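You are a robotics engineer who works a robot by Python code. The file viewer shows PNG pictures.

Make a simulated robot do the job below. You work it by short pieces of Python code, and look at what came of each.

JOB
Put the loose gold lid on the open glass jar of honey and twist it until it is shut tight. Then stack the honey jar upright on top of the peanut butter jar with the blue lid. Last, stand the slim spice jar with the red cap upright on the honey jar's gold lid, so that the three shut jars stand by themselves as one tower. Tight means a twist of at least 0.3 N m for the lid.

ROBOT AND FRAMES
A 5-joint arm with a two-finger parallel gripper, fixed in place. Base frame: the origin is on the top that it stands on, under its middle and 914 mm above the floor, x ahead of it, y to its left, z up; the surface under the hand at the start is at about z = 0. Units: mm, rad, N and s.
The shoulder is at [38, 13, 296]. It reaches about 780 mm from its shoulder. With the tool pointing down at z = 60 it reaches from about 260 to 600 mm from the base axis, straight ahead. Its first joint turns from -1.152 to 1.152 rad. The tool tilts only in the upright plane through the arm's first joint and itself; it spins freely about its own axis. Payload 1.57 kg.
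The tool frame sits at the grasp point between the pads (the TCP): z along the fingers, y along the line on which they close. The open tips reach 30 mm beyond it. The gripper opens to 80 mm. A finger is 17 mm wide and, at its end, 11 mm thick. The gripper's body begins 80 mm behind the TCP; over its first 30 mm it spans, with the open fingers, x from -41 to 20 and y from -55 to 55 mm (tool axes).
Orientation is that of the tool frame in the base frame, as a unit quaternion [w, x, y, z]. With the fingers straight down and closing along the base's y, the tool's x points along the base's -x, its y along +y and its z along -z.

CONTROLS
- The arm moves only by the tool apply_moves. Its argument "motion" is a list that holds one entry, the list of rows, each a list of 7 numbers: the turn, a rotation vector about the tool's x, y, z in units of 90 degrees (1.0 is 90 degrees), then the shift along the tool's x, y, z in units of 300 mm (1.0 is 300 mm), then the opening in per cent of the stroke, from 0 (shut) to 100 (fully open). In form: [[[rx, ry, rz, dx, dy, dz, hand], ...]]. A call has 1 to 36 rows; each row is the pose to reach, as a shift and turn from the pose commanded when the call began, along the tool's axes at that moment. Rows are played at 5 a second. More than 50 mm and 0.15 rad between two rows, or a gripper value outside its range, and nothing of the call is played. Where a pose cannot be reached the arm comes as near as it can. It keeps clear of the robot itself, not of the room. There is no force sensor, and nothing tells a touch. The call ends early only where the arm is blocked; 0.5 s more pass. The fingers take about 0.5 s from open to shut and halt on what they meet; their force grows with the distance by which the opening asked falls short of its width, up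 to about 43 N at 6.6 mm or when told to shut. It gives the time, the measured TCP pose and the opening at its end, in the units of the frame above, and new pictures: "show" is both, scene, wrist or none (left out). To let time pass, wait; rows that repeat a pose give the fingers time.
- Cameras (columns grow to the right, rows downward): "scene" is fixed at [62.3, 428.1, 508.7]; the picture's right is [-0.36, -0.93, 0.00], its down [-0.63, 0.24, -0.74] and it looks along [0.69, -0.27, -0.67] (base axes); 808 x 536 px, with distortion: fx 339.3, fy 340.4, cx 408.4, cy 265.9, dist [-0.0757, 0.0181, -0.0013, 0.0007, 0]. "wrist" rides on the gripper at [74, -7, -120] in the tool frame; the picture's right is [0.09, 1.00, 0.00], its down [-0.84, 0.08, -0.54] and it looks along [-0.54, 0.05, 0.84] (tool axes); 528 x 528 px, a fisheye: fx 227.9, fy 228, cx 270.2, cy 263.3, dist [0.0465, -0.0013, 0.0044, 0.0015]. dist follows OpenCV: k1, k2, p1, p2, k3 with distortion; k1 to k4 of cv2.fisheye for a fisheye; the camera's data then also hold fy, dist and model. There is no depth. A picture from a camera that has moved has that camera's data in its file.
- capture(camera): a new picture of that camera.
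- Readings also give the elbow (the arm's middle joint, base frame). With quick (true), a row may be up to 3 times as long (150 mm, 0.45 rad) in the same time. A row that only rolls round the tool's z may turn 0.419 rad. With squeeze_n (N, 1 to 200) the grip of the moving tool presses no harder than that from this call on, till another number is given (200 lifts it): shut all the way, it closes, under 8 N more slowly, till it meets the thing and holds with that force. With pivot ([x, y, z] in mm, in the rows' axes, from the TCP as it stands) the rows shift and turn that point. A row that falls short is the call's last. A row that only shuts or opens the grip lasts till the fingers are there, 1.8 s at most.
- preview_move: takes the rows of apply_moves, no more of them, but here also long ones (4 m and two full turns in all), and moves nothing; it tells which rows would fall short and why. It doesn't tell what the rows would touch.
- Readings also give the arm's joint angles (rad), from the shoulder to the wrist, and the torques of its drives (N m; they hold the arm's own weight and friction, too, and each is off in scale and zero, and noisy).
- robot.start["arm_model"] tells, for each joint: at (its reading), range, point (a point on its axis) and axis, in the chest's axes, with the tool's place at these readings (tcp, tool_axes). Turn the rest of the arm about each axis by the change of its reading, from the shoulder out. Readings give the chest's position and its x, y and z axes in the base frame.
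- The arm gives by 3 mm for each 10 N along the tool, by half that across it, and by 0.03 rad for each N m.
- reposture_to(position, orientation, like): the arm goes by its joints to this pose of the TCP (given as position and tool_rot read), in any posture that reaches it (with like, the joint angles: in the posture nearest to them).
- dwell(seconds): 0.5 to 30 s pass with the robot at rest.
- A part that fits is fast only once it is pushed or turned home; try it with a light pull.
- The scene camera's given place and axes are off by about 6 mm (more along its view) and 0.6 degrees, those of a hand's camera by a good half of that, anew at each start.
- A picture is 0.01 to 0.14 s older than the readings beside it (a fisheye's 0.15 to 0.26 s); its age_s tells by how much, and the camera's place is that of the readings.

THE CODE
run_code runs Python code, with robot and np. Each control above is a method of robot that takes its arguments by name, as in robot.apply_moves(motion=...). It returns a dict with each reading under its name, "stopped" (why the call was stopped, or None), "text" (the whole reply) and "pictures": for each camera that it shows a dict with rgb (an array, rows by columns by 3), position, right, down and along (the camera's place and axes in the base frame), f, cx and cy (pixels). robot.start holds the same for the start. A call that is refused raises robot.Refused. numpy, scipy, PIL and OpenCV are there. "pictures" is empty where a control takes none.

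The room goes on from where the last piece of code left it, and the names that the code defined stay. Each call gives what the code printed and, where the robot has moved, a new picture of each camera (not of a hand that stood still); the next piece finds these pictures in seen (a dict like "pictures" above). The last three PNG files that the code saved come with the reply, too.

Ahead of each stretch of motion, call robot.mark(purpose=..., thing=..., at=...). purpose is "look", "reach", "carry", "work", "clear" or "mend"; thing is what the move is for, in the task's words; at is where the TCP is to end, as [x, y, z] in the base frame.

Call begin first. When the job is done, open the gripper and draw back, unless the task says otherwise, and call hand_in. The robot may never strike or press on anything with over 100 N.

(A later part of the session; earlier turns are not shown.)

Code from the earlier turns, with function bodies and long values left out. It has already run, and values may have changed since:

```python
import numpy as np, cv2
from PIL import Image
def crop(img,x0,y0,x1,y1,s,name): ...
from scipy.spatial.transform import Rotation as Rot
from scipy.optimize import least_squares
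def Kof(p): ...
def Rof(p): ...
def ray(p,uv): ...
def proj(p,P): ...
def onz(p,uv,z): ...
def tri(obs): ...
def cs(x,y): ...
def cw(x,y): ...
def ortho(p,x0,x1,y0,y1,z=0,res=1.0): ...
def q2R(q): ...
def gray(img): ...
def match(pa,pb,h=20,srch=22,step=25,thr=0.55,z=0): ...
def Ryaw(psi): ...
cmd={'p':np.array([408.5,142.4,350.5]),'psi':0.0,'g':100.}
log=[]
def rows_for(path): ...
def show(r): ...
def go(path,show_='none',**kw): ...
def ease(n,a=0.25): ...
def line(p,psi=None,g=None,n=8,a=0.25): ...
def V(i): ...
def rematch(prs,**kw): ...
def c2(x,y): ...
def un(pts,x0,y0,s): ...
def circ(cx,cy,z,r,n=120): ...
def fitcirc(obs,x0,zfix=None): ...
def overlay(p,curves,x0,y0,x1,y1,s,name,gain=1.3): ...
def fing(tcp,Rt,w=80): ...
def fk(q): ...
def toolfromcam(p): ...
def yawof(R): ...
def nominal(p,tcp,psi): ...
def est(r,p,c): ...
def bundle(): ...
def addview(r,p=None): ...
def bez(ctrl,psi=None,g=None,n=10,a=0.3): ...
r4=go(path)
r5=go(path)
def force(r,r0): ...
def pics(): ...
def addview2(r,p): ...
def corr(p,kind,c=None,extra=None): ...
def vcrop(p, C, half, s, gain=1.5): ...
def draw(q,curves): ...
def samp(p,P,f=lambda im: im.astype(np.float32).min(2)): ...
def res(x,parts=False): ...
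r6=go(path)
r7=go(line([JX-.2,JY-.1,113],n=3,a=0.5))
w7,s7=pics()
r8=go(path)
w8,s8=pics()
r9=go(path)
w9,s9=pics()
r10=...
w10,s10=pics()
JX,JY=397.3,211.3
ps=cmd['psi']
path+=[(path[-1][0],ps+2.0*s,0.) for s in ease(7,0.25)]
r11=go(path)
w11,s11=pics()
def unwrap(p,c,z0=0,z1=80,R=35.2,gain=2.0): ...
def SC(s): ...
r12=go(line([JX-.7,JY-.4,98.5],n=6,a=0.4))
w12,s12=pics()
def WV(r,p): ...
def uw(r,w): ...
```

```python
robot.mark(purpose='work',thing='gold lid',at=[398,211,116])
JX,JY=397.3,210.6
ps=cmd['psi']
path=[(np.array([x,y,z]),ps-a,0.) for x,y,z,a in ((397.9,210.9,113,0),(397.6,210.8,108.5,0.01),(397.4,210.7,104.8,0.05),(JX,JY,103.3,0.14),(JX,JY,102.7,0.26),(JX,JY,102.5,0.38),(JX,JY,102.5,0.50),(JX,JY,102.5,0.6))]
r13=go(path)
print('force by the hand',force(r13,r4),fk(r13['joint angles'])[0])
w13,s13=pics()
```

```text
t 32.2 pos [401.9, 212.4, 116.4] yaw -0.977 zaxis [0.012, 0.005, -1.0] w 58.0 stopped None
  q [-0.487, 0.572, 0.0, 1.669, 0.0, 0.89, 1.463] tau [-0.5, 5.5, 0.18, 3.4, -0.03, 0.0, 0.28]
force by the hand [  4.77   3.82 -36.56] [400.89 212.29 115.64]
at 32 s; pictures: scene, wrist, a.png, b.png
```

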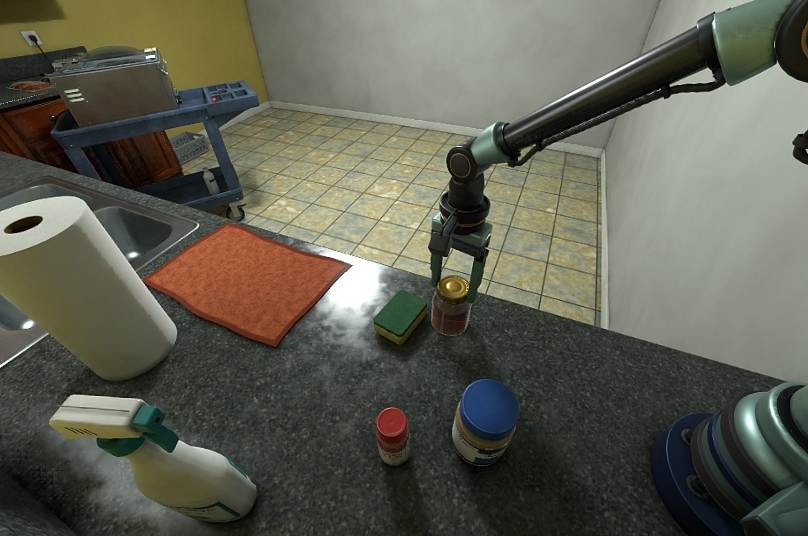

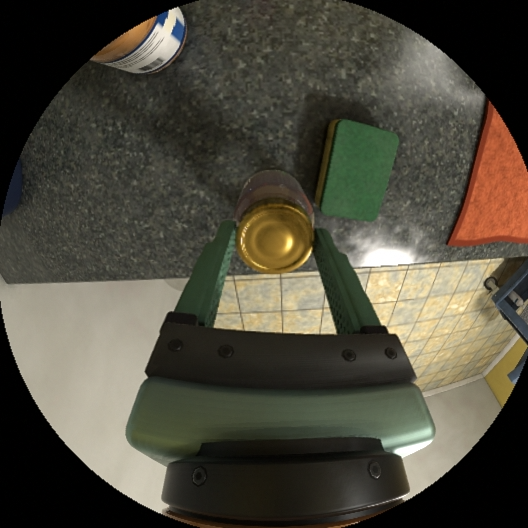

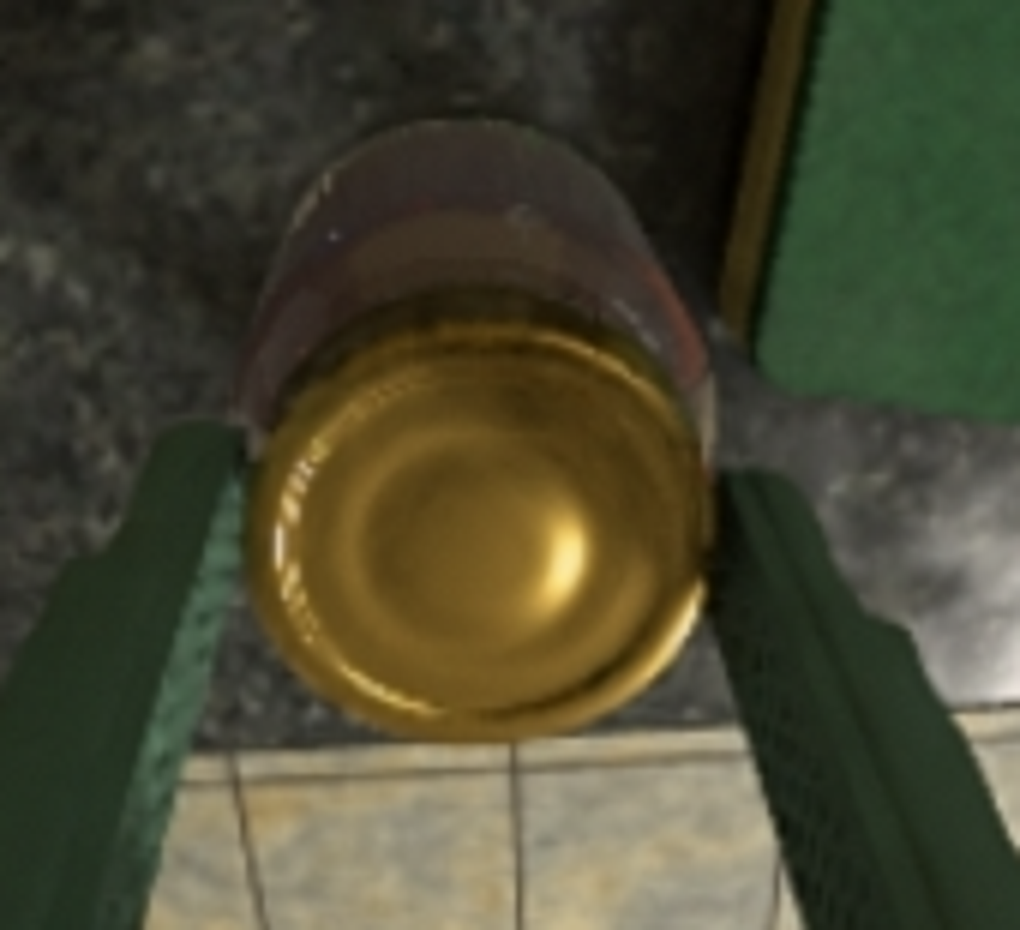

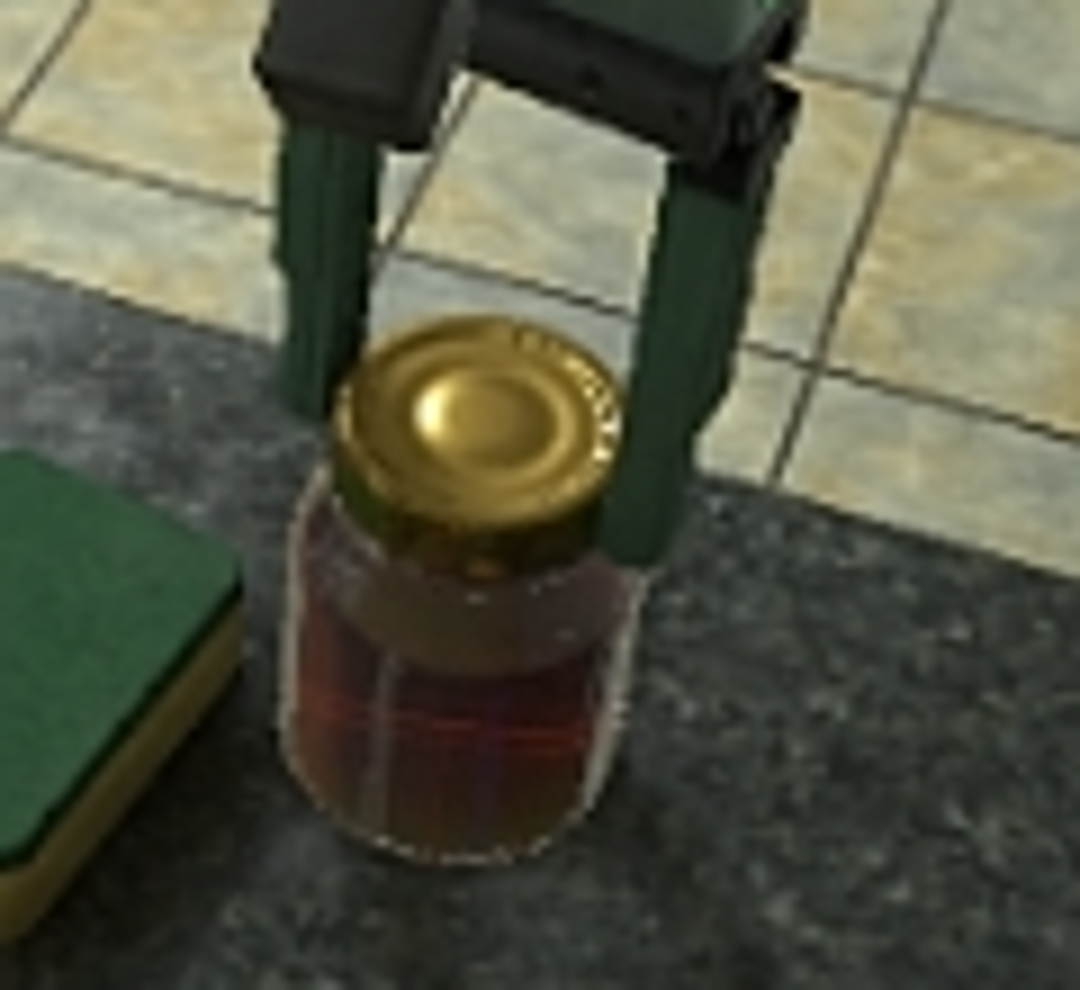

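```python
def ik(p,psi=0):
    def res(x):
        q=[x[0],x[1],0,x[2],0,x[3],0]; P,A=fk(q); return np.r_[P-p,A[:2,2]*200]
    s=least_squares(res,[-.49,.56,1.67,.9]); return s.x
def Jm(q):
    P=fk(q)[0]; J=[]
    for i in (0,1,3,5):
        q2=list(q); q2[i]+=1e-4; J.append((fk(q2)[0]-P)/1e-4)
    return np.array(J)
np.set_printoptions(precision=3,suppress=True)
for n,r,c in (('r4',r4,[394.4,210.3,136]),('r5',r5,[395.4,209.7,117]),('r6',r6,[396.4,211.1,120.5]),('r7',r7,[396.2,211,113]),('r8',r8,[395.7,210.7,112.3]),('r9',r9,[395.7,210.7,109.5]),('r10',r10,[395.7,210.7,105.6]),('r11',r11,[397.3,211.3,119.5]),('r13',r13,[397.3,210.6,102.5])):
    q=np.array(r['joint angles'])[[0,1,3,5]]; print(n,'dq mrad',(ik(np.array(c))-q)*1000,'dtau',(np.array(r['joint torques'])-r4['joint torques'])[[0,1,3,5]],'dp',fk(r['joint angles'])[0]-c)
print(Jm(r13['joint angles']))
np.set_printoptions(precision=2,suppress=True)
print([ (round(r['time']),r['joint torques'][6]) for r in log])
```

```text
r4 dq mrad [ 2.114 -2.694  6.066 -2.678] dtau [0. 0. 0. 0.] dp [0.685 1.435 0.477]
r5 dq mrad [  1.348  24.995  -1.023 -12.277] dtau [ 0.48 12.94  3.57 -0.86] dp [0.91  1.164 9.928]
r6 dq mrad [ 0.638 -0.576  4.262 -3.991] dtau [-0.11  2.41  0.33  0.04] dp [0.482 0.578 0.844]
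r7 dq mrad [  0.625   9.938  12.853 -24.096] dtau [ 0.24  9.28  3.19 -0.85] dp [1.255 0.983 7.308]
r8 dq mrad [  0.691   5.623  16.173 -25.102] dtau [0.4  8.47 3.13 0.12] dp [1.501 1.134 6.366]
r9 dq mrad [  2.691  16.83    6.242 -18.378] dtau [ 0.63 10.04  3.94 -0.38] dp [0.779 1.79  8.439]
r10 dq mrad [ -0.309  19.582  12.564 -23.451] dtau [ 0.2  13.44  4.78  0.35] dp [ 3.138  1.518 11.148]
r11 dq mrad [ 0.186 -0.57  -1.888  4.152] dtau [-0.09 -1.57 -1.27  0.07] dp [ 0.022  0.12  -0.711]
r13 dq mrad [ -0.44   23.901  13.344 -26.55 ] dtau [-0.52 14.66  5.96  0.1 ] dp [ 3.585  1.692 13.141]
[[ 212.272 -400.896   -0.   ]
 [-159.409  -84.412 -413.579]
 [-339.402 -179.724 -254.098]
 [-189.994 -100.608   -2.281]]
[(3, -0.03), (6, -0.02), (9, -0.02), (11, -0.04), (13, -0.03), (14, 0.0), (15, -0.05), (18, 0.09), (21, 0.11), (23, 0.17), (25, 0.21), (26, 0.25), (29, -0.03), (30, -0.02), (32, 0.28)]
at 32 s; pictures: none, as the robot has not moved
```

```python
steps=[]
for z in (100.8,99.0,97.2,95.4):
    r14=go(line([JX,JY,z],psi=cmd['psi']-0.33,n=3,a=0.1))
    print('force by the hand',force(r14,r4),fk(r14['joint angles'])[0])
    steps.append((r14,robot.capture(camera='scene')['pictures']['scene']))
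    if r14['joint torques'][6]>=0.42 or r14['stopped'] or r14['position'][2]<114: break
w14,s14=pics()
Image.fromarray(np.vstack([unwrap(SC(s13),(402,212.5))]+[unwrap(SC(s),fk(r['joint angles'])[0][:2]+[1,0]) for r,s in steps])).save('c.png')
```

```text
t 33.2 pos [401.7, 212.4, 116.0] yaw -1.313 zaxis [0.008, 0.004, -1.0] w 58.0 stopped None
  q [-0.487, 0.572, 0.0, 1.669, 0.0, 0.888, 1.799] tau [-0.61, 6.13, 0.3, 3.16, -0.04, -0.64, 0.28]
force by the hand [  7.02   5.29 -39.31] [401.27 212.5  115.65]
t 34.1 pos [402.2, 211.8, 116.4] yaw -1.637 zaxis [0.013, 0.007, -1.0] w 58.0 stopped None
  q [-0.485, 0.572, 0.0, 1.672, 0.0, 0.881, 2.126] tau [-0.02, 7.64, 0.28, 3.81, -0.03, -0.1, 0.29]
force by the hand [  7.21   3.9  -42.29] [402.01 211.86 114.9 ]
t 35.2 pos [402.1, 212.0, 113.7] yaw -1.971 zaxis [0.021, 0.012, -1.0] w 57.8 stopped None
  q [-0.487, 0.572, 0.0, 1.677, 0.0, 0.869, 2.459] tau [0.03, 9.16, 0.39, 4.54, -0.03, 0.43, 0.24]
force by the hand [  6.8    3.58 -45.33] [402.17 212.96 113.68]
at 35 s; pictures: scene, wrist, a.png, b.png, c.png
```

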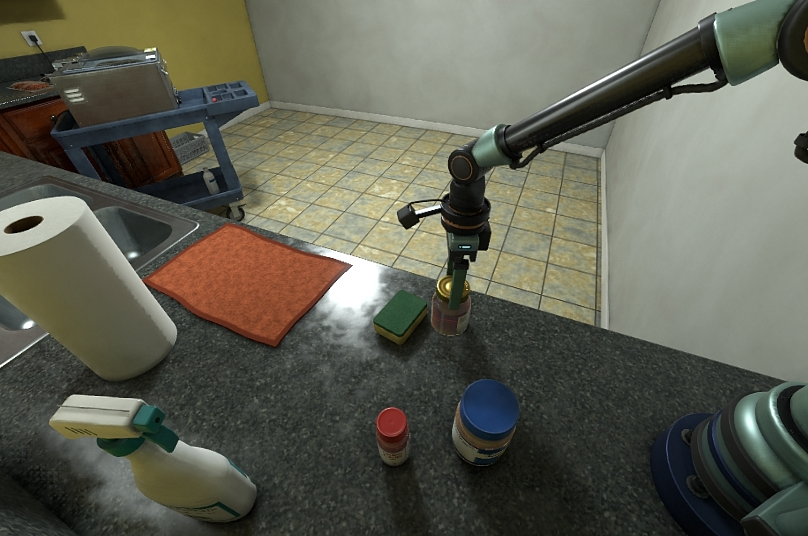

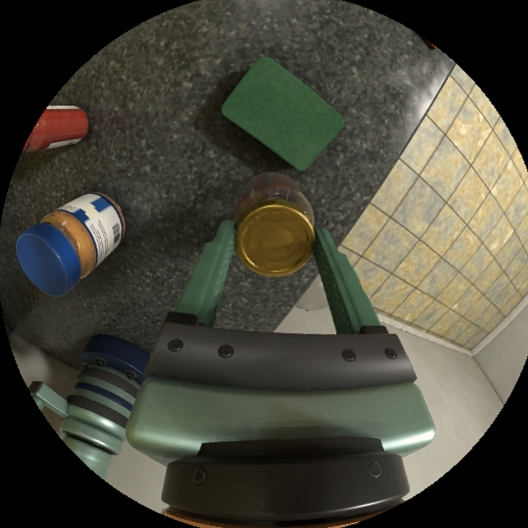

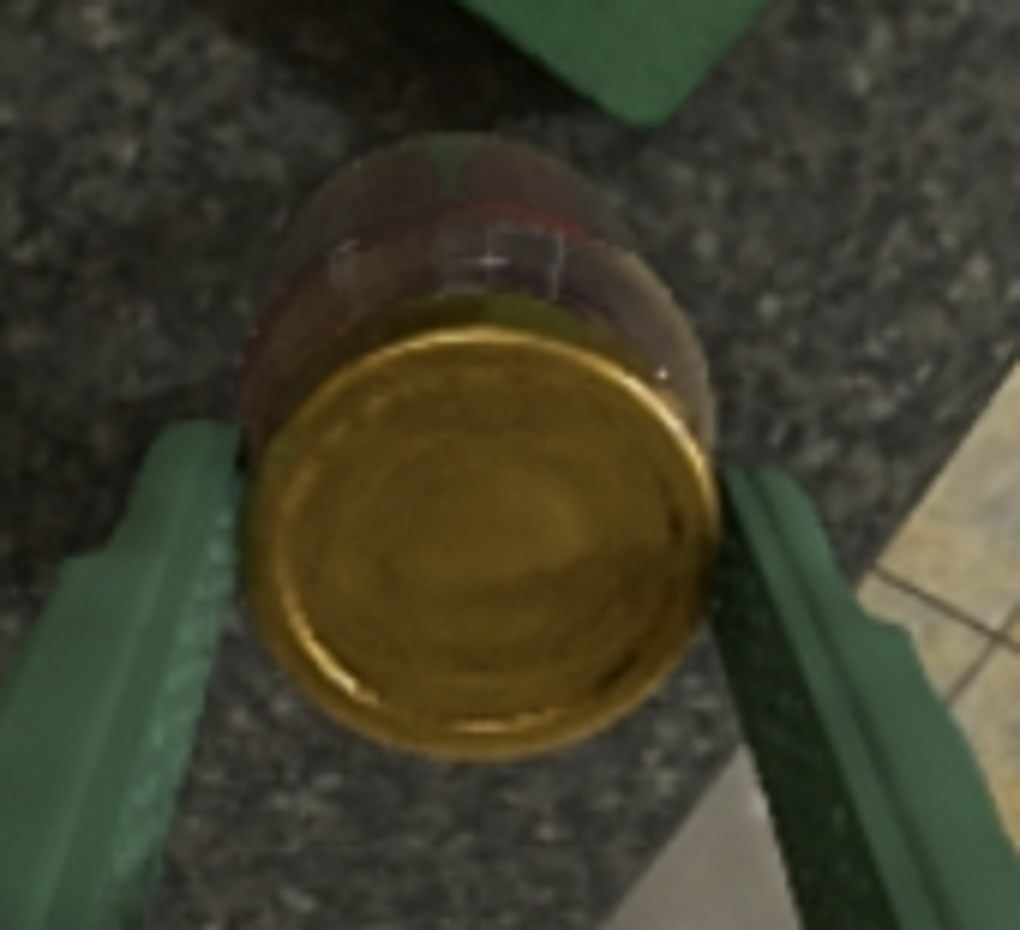

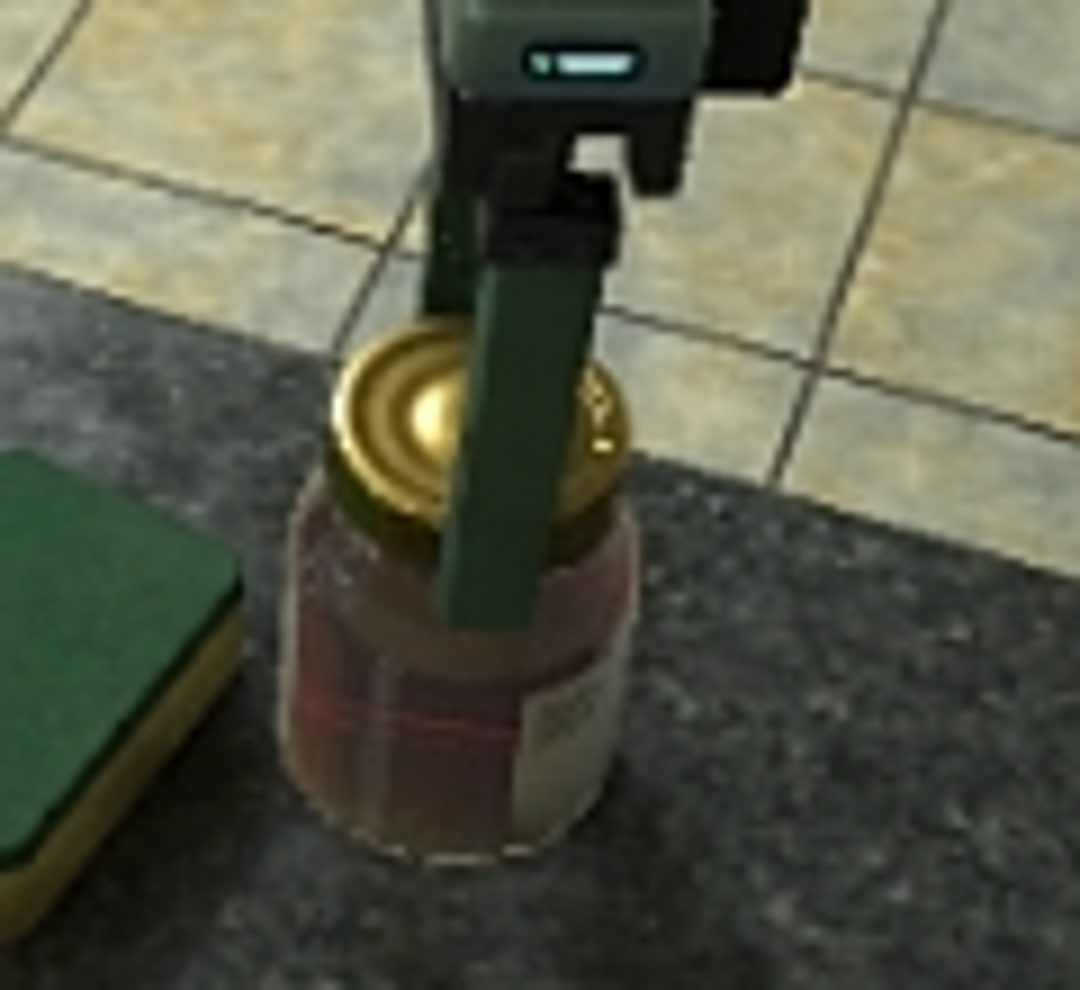

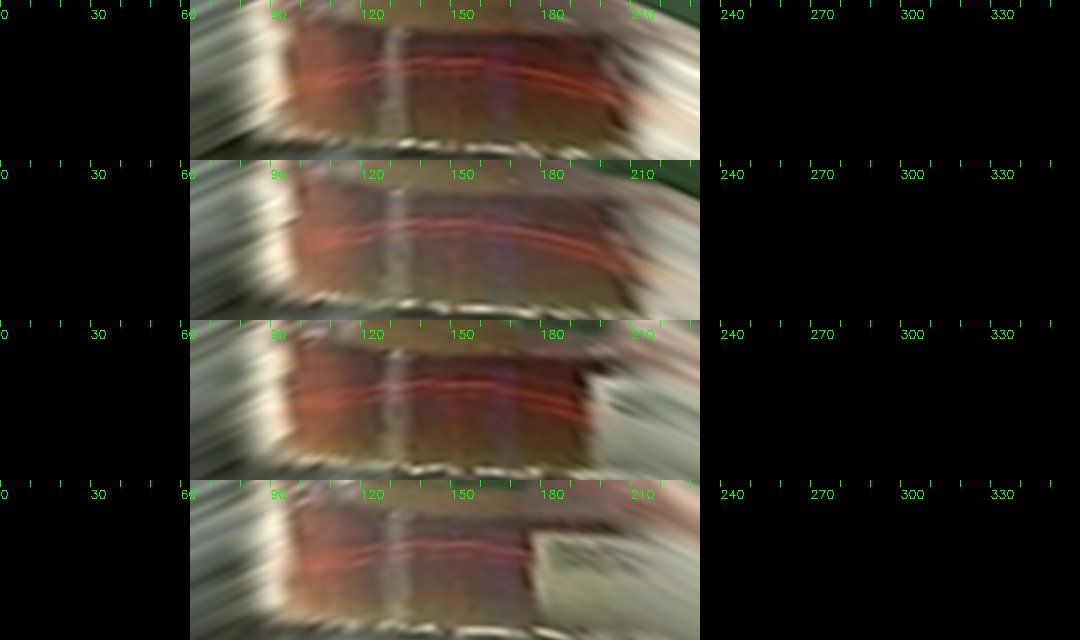

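```python
def greenpoly(p,z):
    o=ortho(p,350,540,200,390,z,res=0.25).astype(float)
    m=((o[...,1]>o[...,0]*1.35)&(o[...,1]>o[...,2]*1.15)&(o[...,1]>35)).astype(np.uint8)
    m=cv2.morphologyEx(m,cv2.MORPH_OPEN,np.ones((5,5)))
    c=max(cv2.findContours(m,cv2.RETR_EXTERNAL,cv2.CHAIN_APPROX_NONE)[0],key=cv2.contourArea)
    (cx,cy),(w,h),a=cv2.minAreaRect(c); return np.array([350+cx/4,389.75-cy/4,w/4,h/4,a])
for z in (24,28,32):
    print(z,[greenpoly(V(i),z) for i in (0,1,5)])
pbs=un([(567,700),(600,630),(680,595),(770,620),(830,690),(845,760),(810,835),(730,865),(640,845),(585,780)],350,260,5)
pbw=un([(600,160),(625,98),(690,70),(760,92),(805,150),(810,215),(775,270),(705,287),(640,258),(607,210)],230,20,5)
pb,e=fitcirc([(V(0),pbs),(V(1),pbw)],[193,265,108,36]); print('pb',pb,e)
sps=un([(137,800),(160,755),(208,735),(260,755),(284,805),(265,860),(212,882),(155,860)],350,260,5)
spw=un([(955,380),(965,345),(995,330),(1028,350),(1040,390),(1025,425),(992,437),(963,418)],230,20,5)
sp,e=fitcirc([(V(0),sps),(V(1),spw)],[223,382,101,18]); print('spice',sp,e)
q1=vcrop(V(0),[pb[0],pb[1],65],75,4);q2=vcrop(V(1),[pb[0],pb[1],65],75,4);q3=vcrop(V(4),[pb[0],pb[1],65],75,4)
cv=[circ(*pb,60),circ(pb[0],pb[1],5,41,60)]
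Image.fromarray(np.hstack([draw(q,cv) for q in (q1,q2,q3)])).save('a.png')
cv=[circ(*sp,40),circ(sp[0],sp[1],3,21,40),circ(sp[0],sp[1],82,sp[3],40)]
Image.fromarray(np.hstack([draw(vcrop(V(i),[sp[0],sp[1],55],65,4),cv) for i in (0,1,5)])).save('b.png')
```

```text
24 [array([442.02, 293.46,  98.34,  64.33,  54.91]), array([437.7 , 298.04,  96.42,  65.7 ,  55.18]), array([436.08, 296.87,  96.73,  66.49,  54.89])]
28 [array([438.78, 294.44,  97.34,  63.85,  54.63]), array([436.77, 296.54,  95.67,  64.98,  55.14]), array([436.52, 296.05,  95.3 ,  65.52,  55.01])]
32 [array([435.64, 295.59,  96.63,  63.15,  54.68]), array([435.88, 295.12,  94.96,  64.44,  55.16]), array([436.93, 295.02,  93.59,  64.29,  54.97])]
pb [191.42 268.63 112.87  34.59] 0.7607332153595942
spice [221.68 386.89 103.1   18.19] 0.6508213518069914
at 35 s; pictures: a.png, b.png
```

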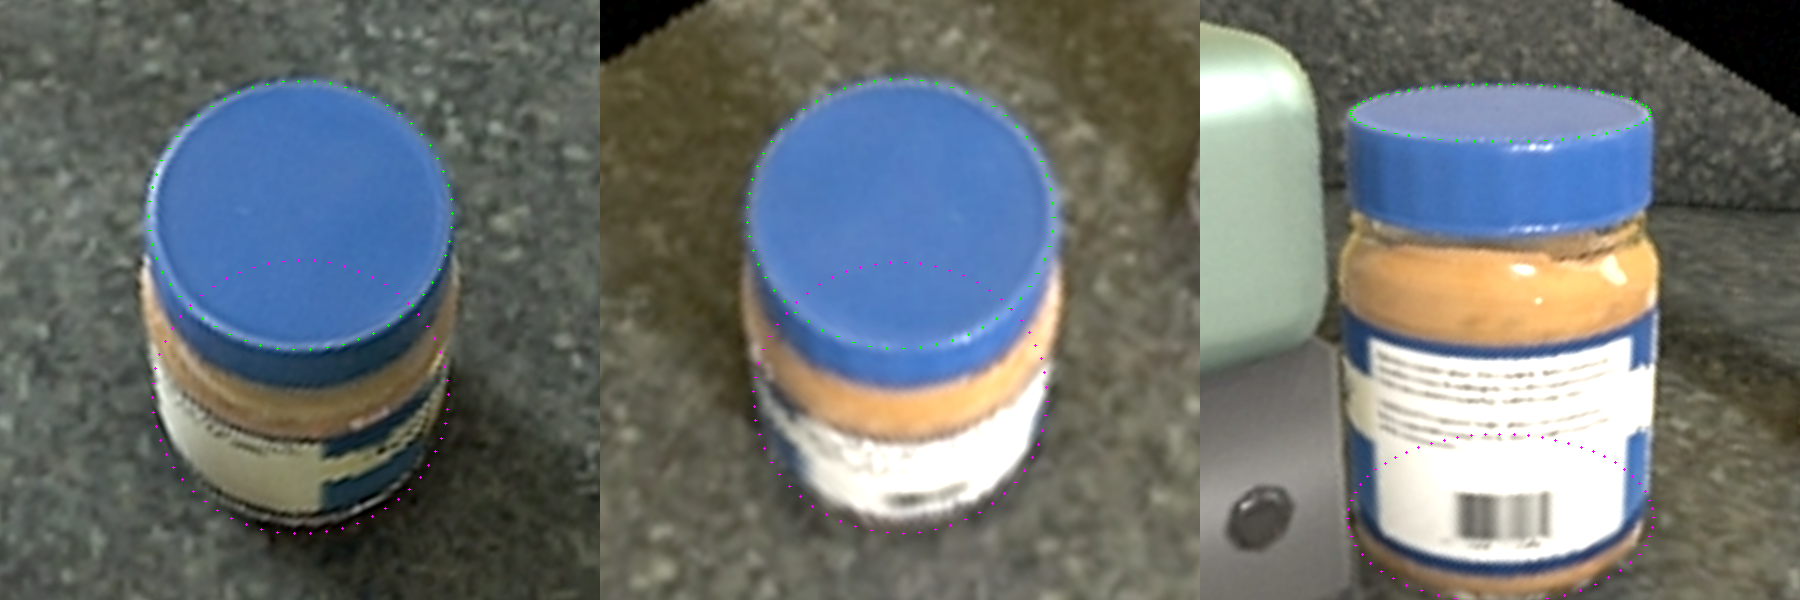

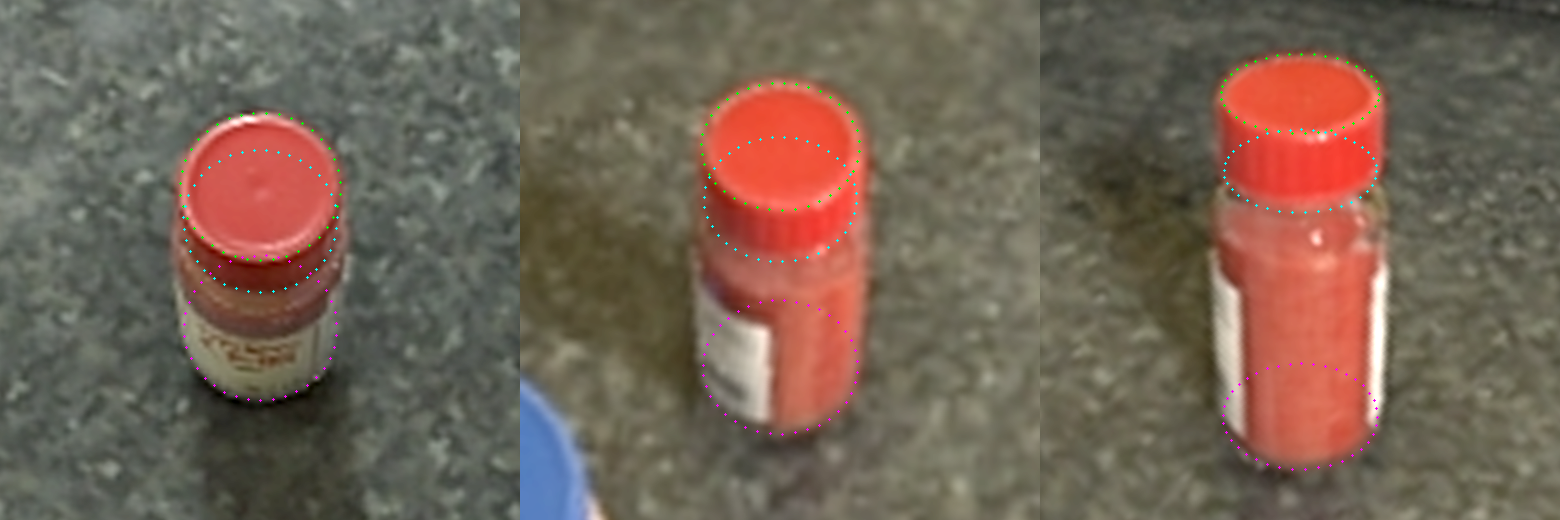

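```python
robot.mark(purpose='carry',thing='honey jar onto the sponge as a non-slip pad',at=[436.4,295.4,146])
ps=cmd['psi']; old=dict(cmd)
pre=[(np.array([398,211,z]),ps,0.) for z in (102,110,119)]
cmd['p']=pre[-1][0]
path=pre+bez([[397,209,175],[405,225,178],[436,295,185],[436,295,147]],psi=-0.7,n=12,a=0.15)
cmd.update(old)
for p,psi,g in path: print(p,round(psi,2),'jar bottom',round(p[2]-114.5),'gap to sponge side',round(float((np.array([438,238])-p[:2])@[.819,.574]-35)))
print(robot.preview_move(motion=[rows_for(path)])['text'])
```

```text
[398 211 102] -1.98 jar bottom -12 gap to sponge side 13
[398 211 110] -1.98 jar bottom -4 gap to sponge side 13
[398 211 119] -1.98 jar bottom 4 gap to sponge side 13
[397.95 210.89 122.91] -1.95 jar bottom 8 gap to sponge side 13
[398.04 211.1  134.65] -1.84 jar bottom 20 gap to sponge side 13
[399.05 213.22 148.52] -1.72 jar bottom 34 gap to sponge side 11
[401.82 219.19 160.87] -1.59 jar bottom 46 gap to sponge side 5
[406.52 229.4  169.2 ] -1.47 jar bottom 55 gap to sponge side -4
[412.09 241.64 173.31] -1.34 jar bottom 59 gap to sponge side -16
[417.86 254.42 174.44] -1.21 jar bottom 60 gap to sponge side -28
[423.61 267.21 173.18] -1.09 jar bottom 59 gap to sponge side -40
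[429.12 279.53 169.23] -0.96 jar bottom 55 gap to sponge side -52
[433.81 290.07 161.32] -0.84 jar bottom 47 gap to sponge side -61
[435.87 294.71 150.9 ] -0.73 jar bottom 36 gap to sponge side -66
[436. 295. 147.] -0.7 jar bottom 32 gap to sponge side -66
every row is in reach
at 35 s; pictures: scene, wrist
```

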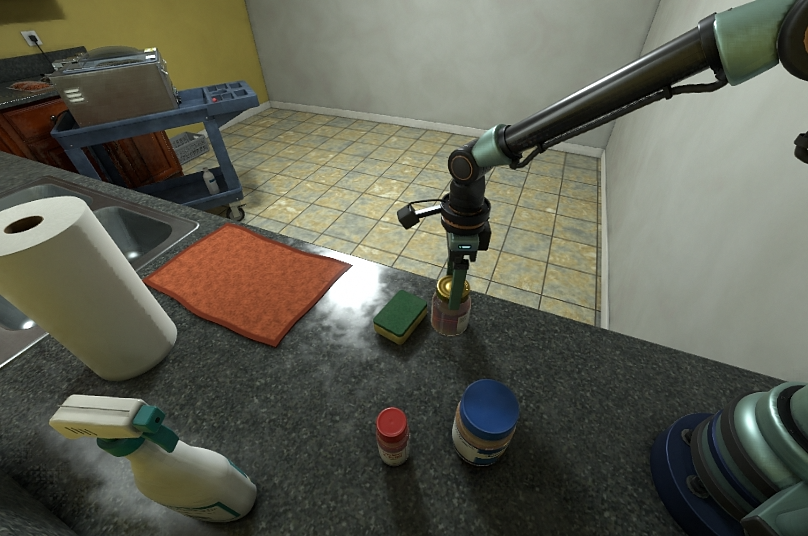

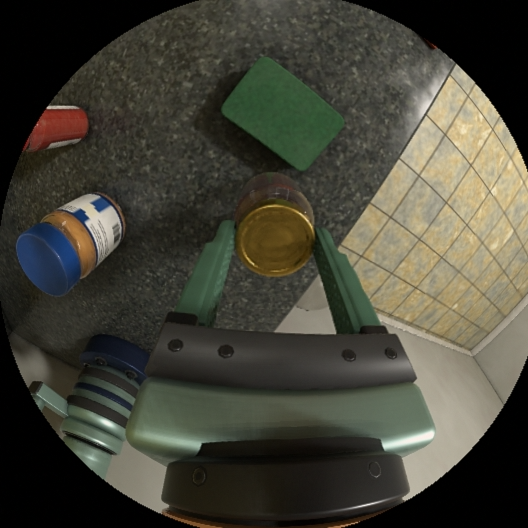

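```python
old=dict(cmd); cmd['p']=pre[-1][0]
path=pre+bez([[397,209,172],[405,225,172],[436,295,178],[436,295,145]],psi=-1.35,n=10,a=0.2)
cmd.update(old)
robot.mark(purpose='carry',thing='honey jar onto the sponge as a non-slip pad',at=[436,295,145])
r15=go(path)
print('force by the hand',force(r15,r4),fk(r15['joint angles'])[0])
def pics2():
    w=robot.capture(camera='wrist')['pictures']['wrist']; s=robot.capture(camera='scene')['pictures']['scene']
    crop(w['rgb'],195,140,365,305,6,'a.png'); crop(s['rgb'],350,235,460,355,9,'b.png'); return w,s
w15,s15=pics2()
```

```text
t 38.0 pos [433.8, 295.8, 146.4] yaw -1.350 zaxis [0.003, 0.0, -1.0] w 57.7 stopped None
  q [-0.597, 0.787, 0.0, 1.199, 0.0, 1.154, 1.946] tau [-0.38, -12.68, 0.28, -4.68, -0.02, 0.02, -0.04]
force by the hand [-0.61  0.5   7.4 ] [435.   295.69 145.91]
at 38 s; pictures: scene, wrist, a.png, b.png
```

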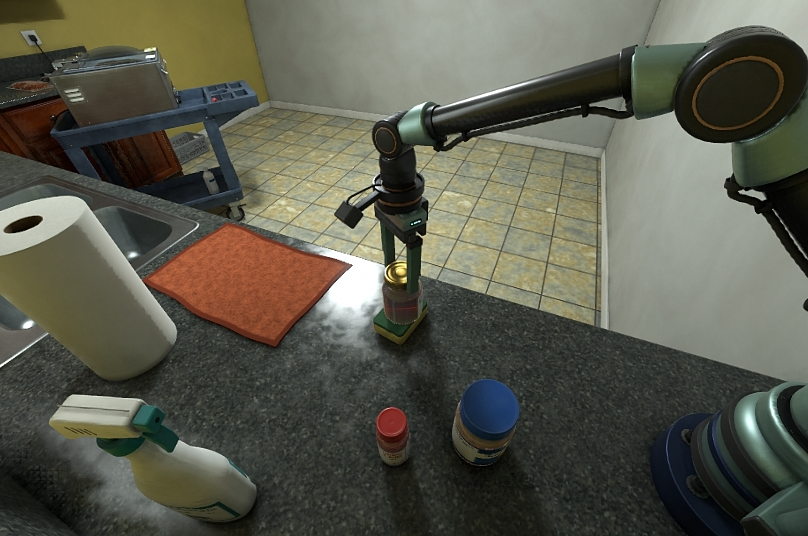

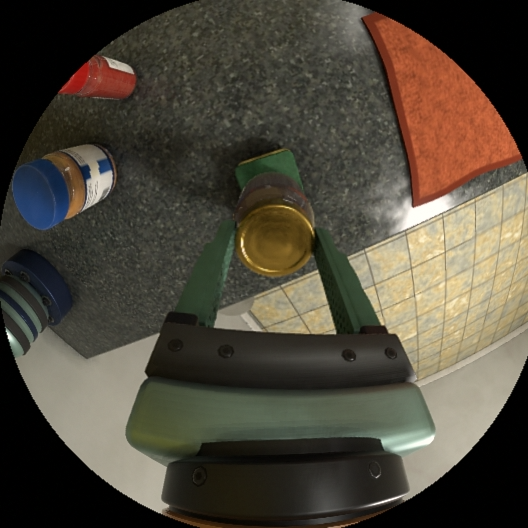

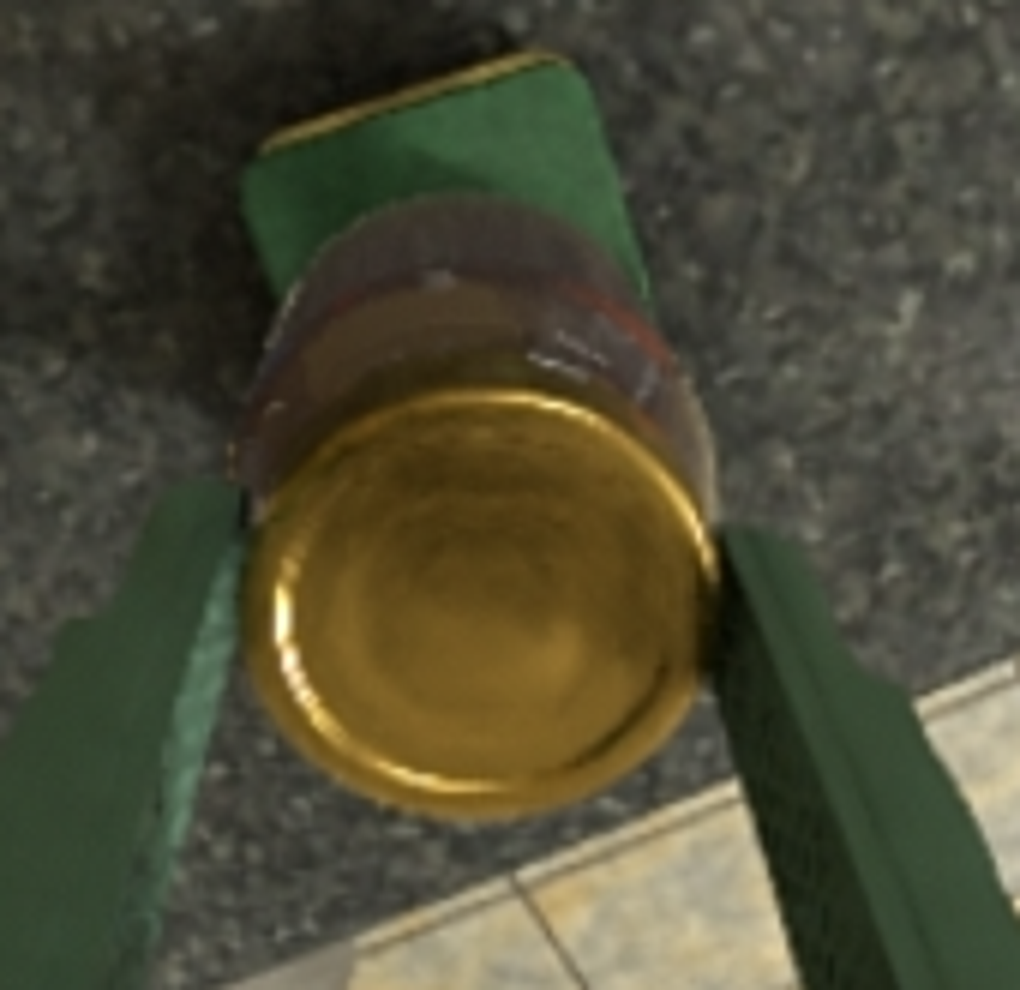

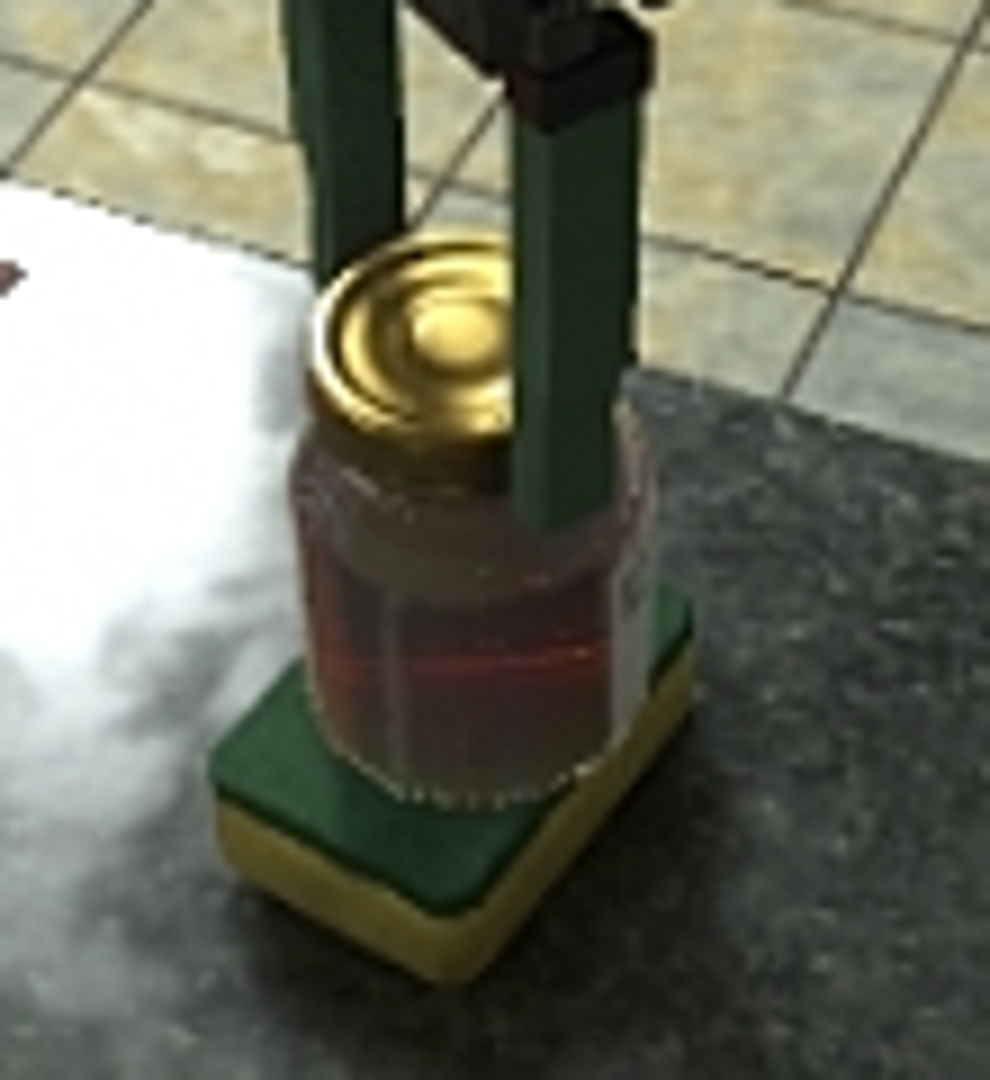

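```python
robot.mark(purpose='work',thing='gold lid',at=[435,295,144])
ps=cmd['psi']
path=[(np.array([x,y,z]),ps-a,0.) for x,y,z,a in ((435.7,294.8,142,0),(435.2,294.5,138,0),(434.8,294.3,135.3,0.02),(434.8,294.3,135,0.10),(434.8,294.3,135,0.19),(434.8,294.3,135,0.26))]
r16=go(path)
print('force by the hand',force(r16,r15),fk(r16['joint angles'])[0])
w16,s16=pics2()
Image.fromarray(np.vstack([unwrap(SC(s15),(435,295.5),31,111),unwrap(SC(s16),fk(r16['joint angles'])[0][:2],31,111)])).save('c.png')
```

```text
t 39.6 pos [435.1, 294.1, 140.0] yaw -1.605 zaxis [0.006, 0.006, -1.0] w 57.7 stopped None
  q [-0.593, 0.789, 0.0, 1.215, 0.0, 1.133, 2.199] tau [0.38, -6.92, 0.15, -2.14, -0.03, 0.03, 0.11]
force by the hand [  2.22  -0.25 -12.01] [435.46 293.46 140.37]
at 40 s; pictures: scene, wrist, a.png, b.png, c.png
```

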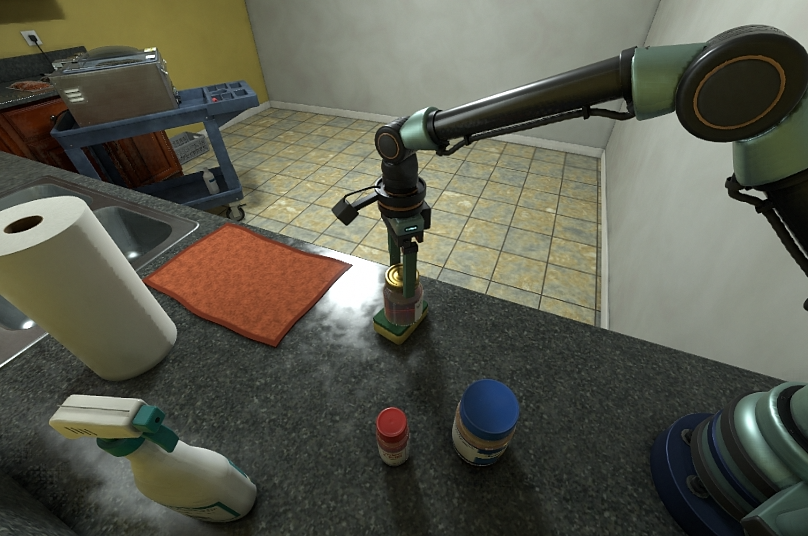

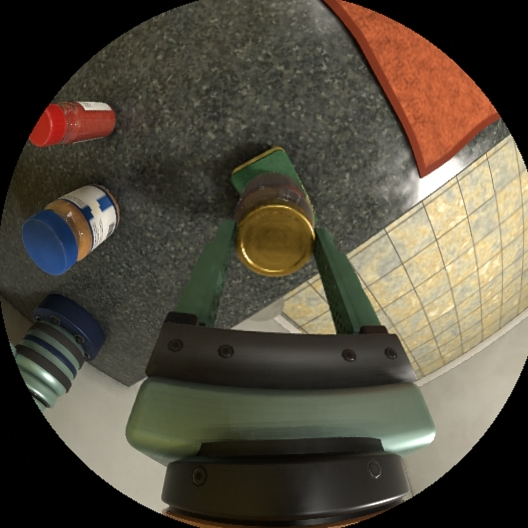

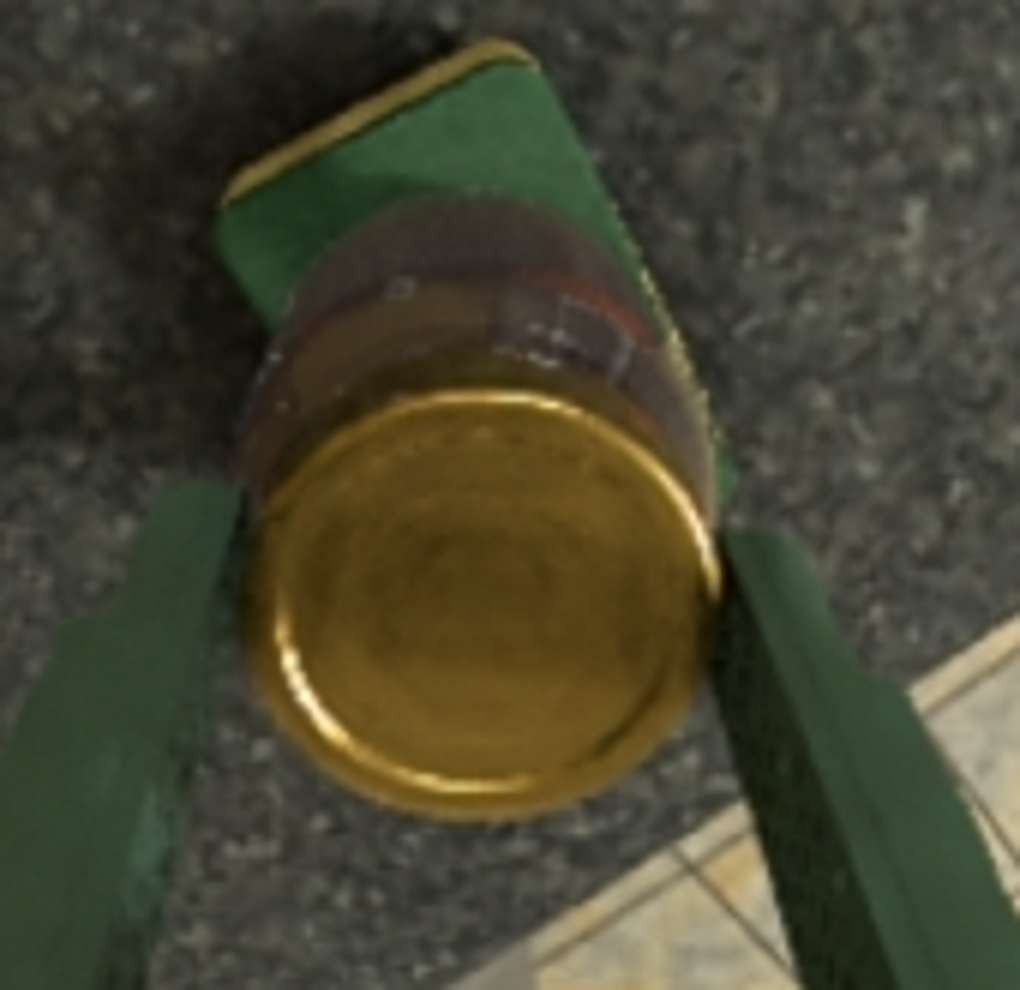

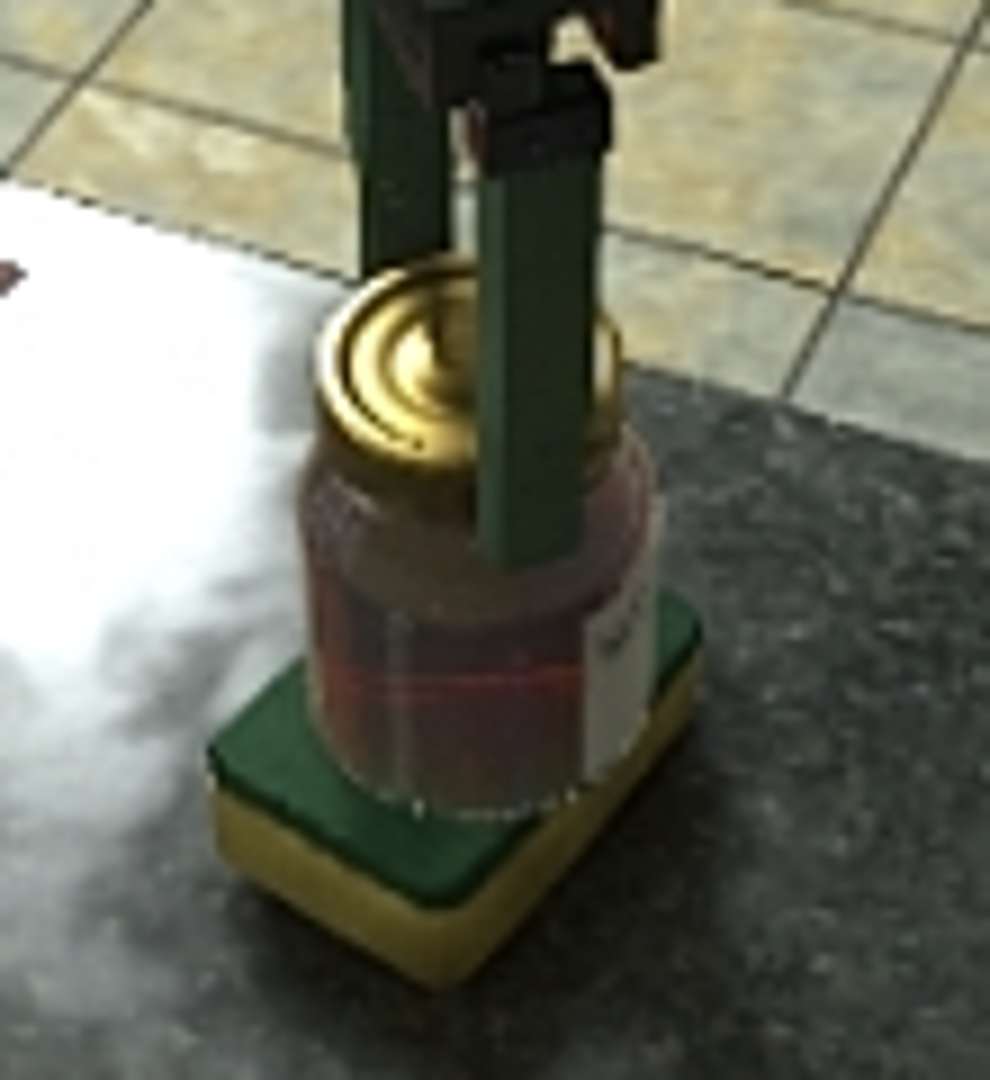

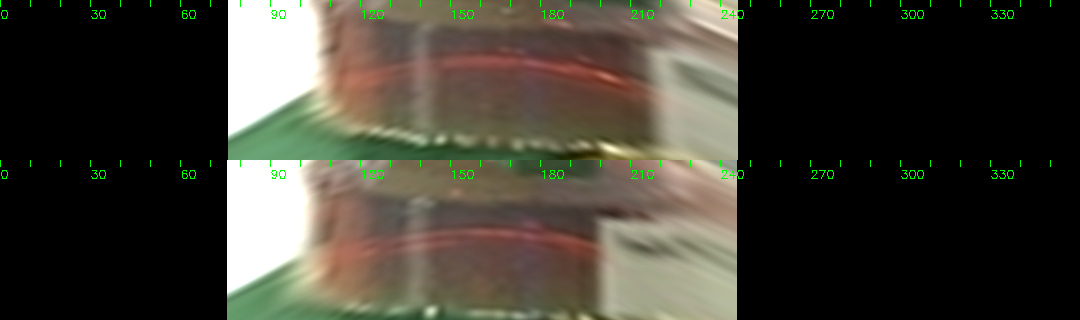

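```python
ps=cmd['psi']
path=[(np.array([x,y,z]),ps-a,0.) for x,y,z,a in ((434.7,294.3,132,0),(434.4,294.1,128,0),(434.2,294,125.3,0.02),(434.2,294,125,0.12),(434.2,294,125,0.23),(434.2,294,125,0.3))]
r17=go(path)
print('force by the hand',force(r17,r15),fk(r17['joint angles'])[0])
w17,s17=pics2()
def uj(r,s):
    P=fk(r['joint angles'])[0]; return unwrap(SC(s),P[:2],P[2]-114.5,P[2]-34.5)
Image.fromarray(np.vstack([uj(r10,s10),uj(r14,s14),uj(r15,s15),uj(r16,s16),uj(r17,s17)])).save('c.png')
```

```text
t 41.0 pos [435.4, 293.3, 134.7] yaw -1.899 zaxis [0.013, 0.007, -1.0] w 57.7 stopped None
  q [-0.593, 0.789, 0.0, 1.232, 0.0, 1.108, 2.492] tau [0.48, -2.06, 0.4, 0.22, -0.04, -0.21, 0.21]
force by the hand [  3.76   0.56 -22.54] [435.37 293.4  135.57]
at 41 s; pictures: scene, wrist, a.png, b.png, c.png
```

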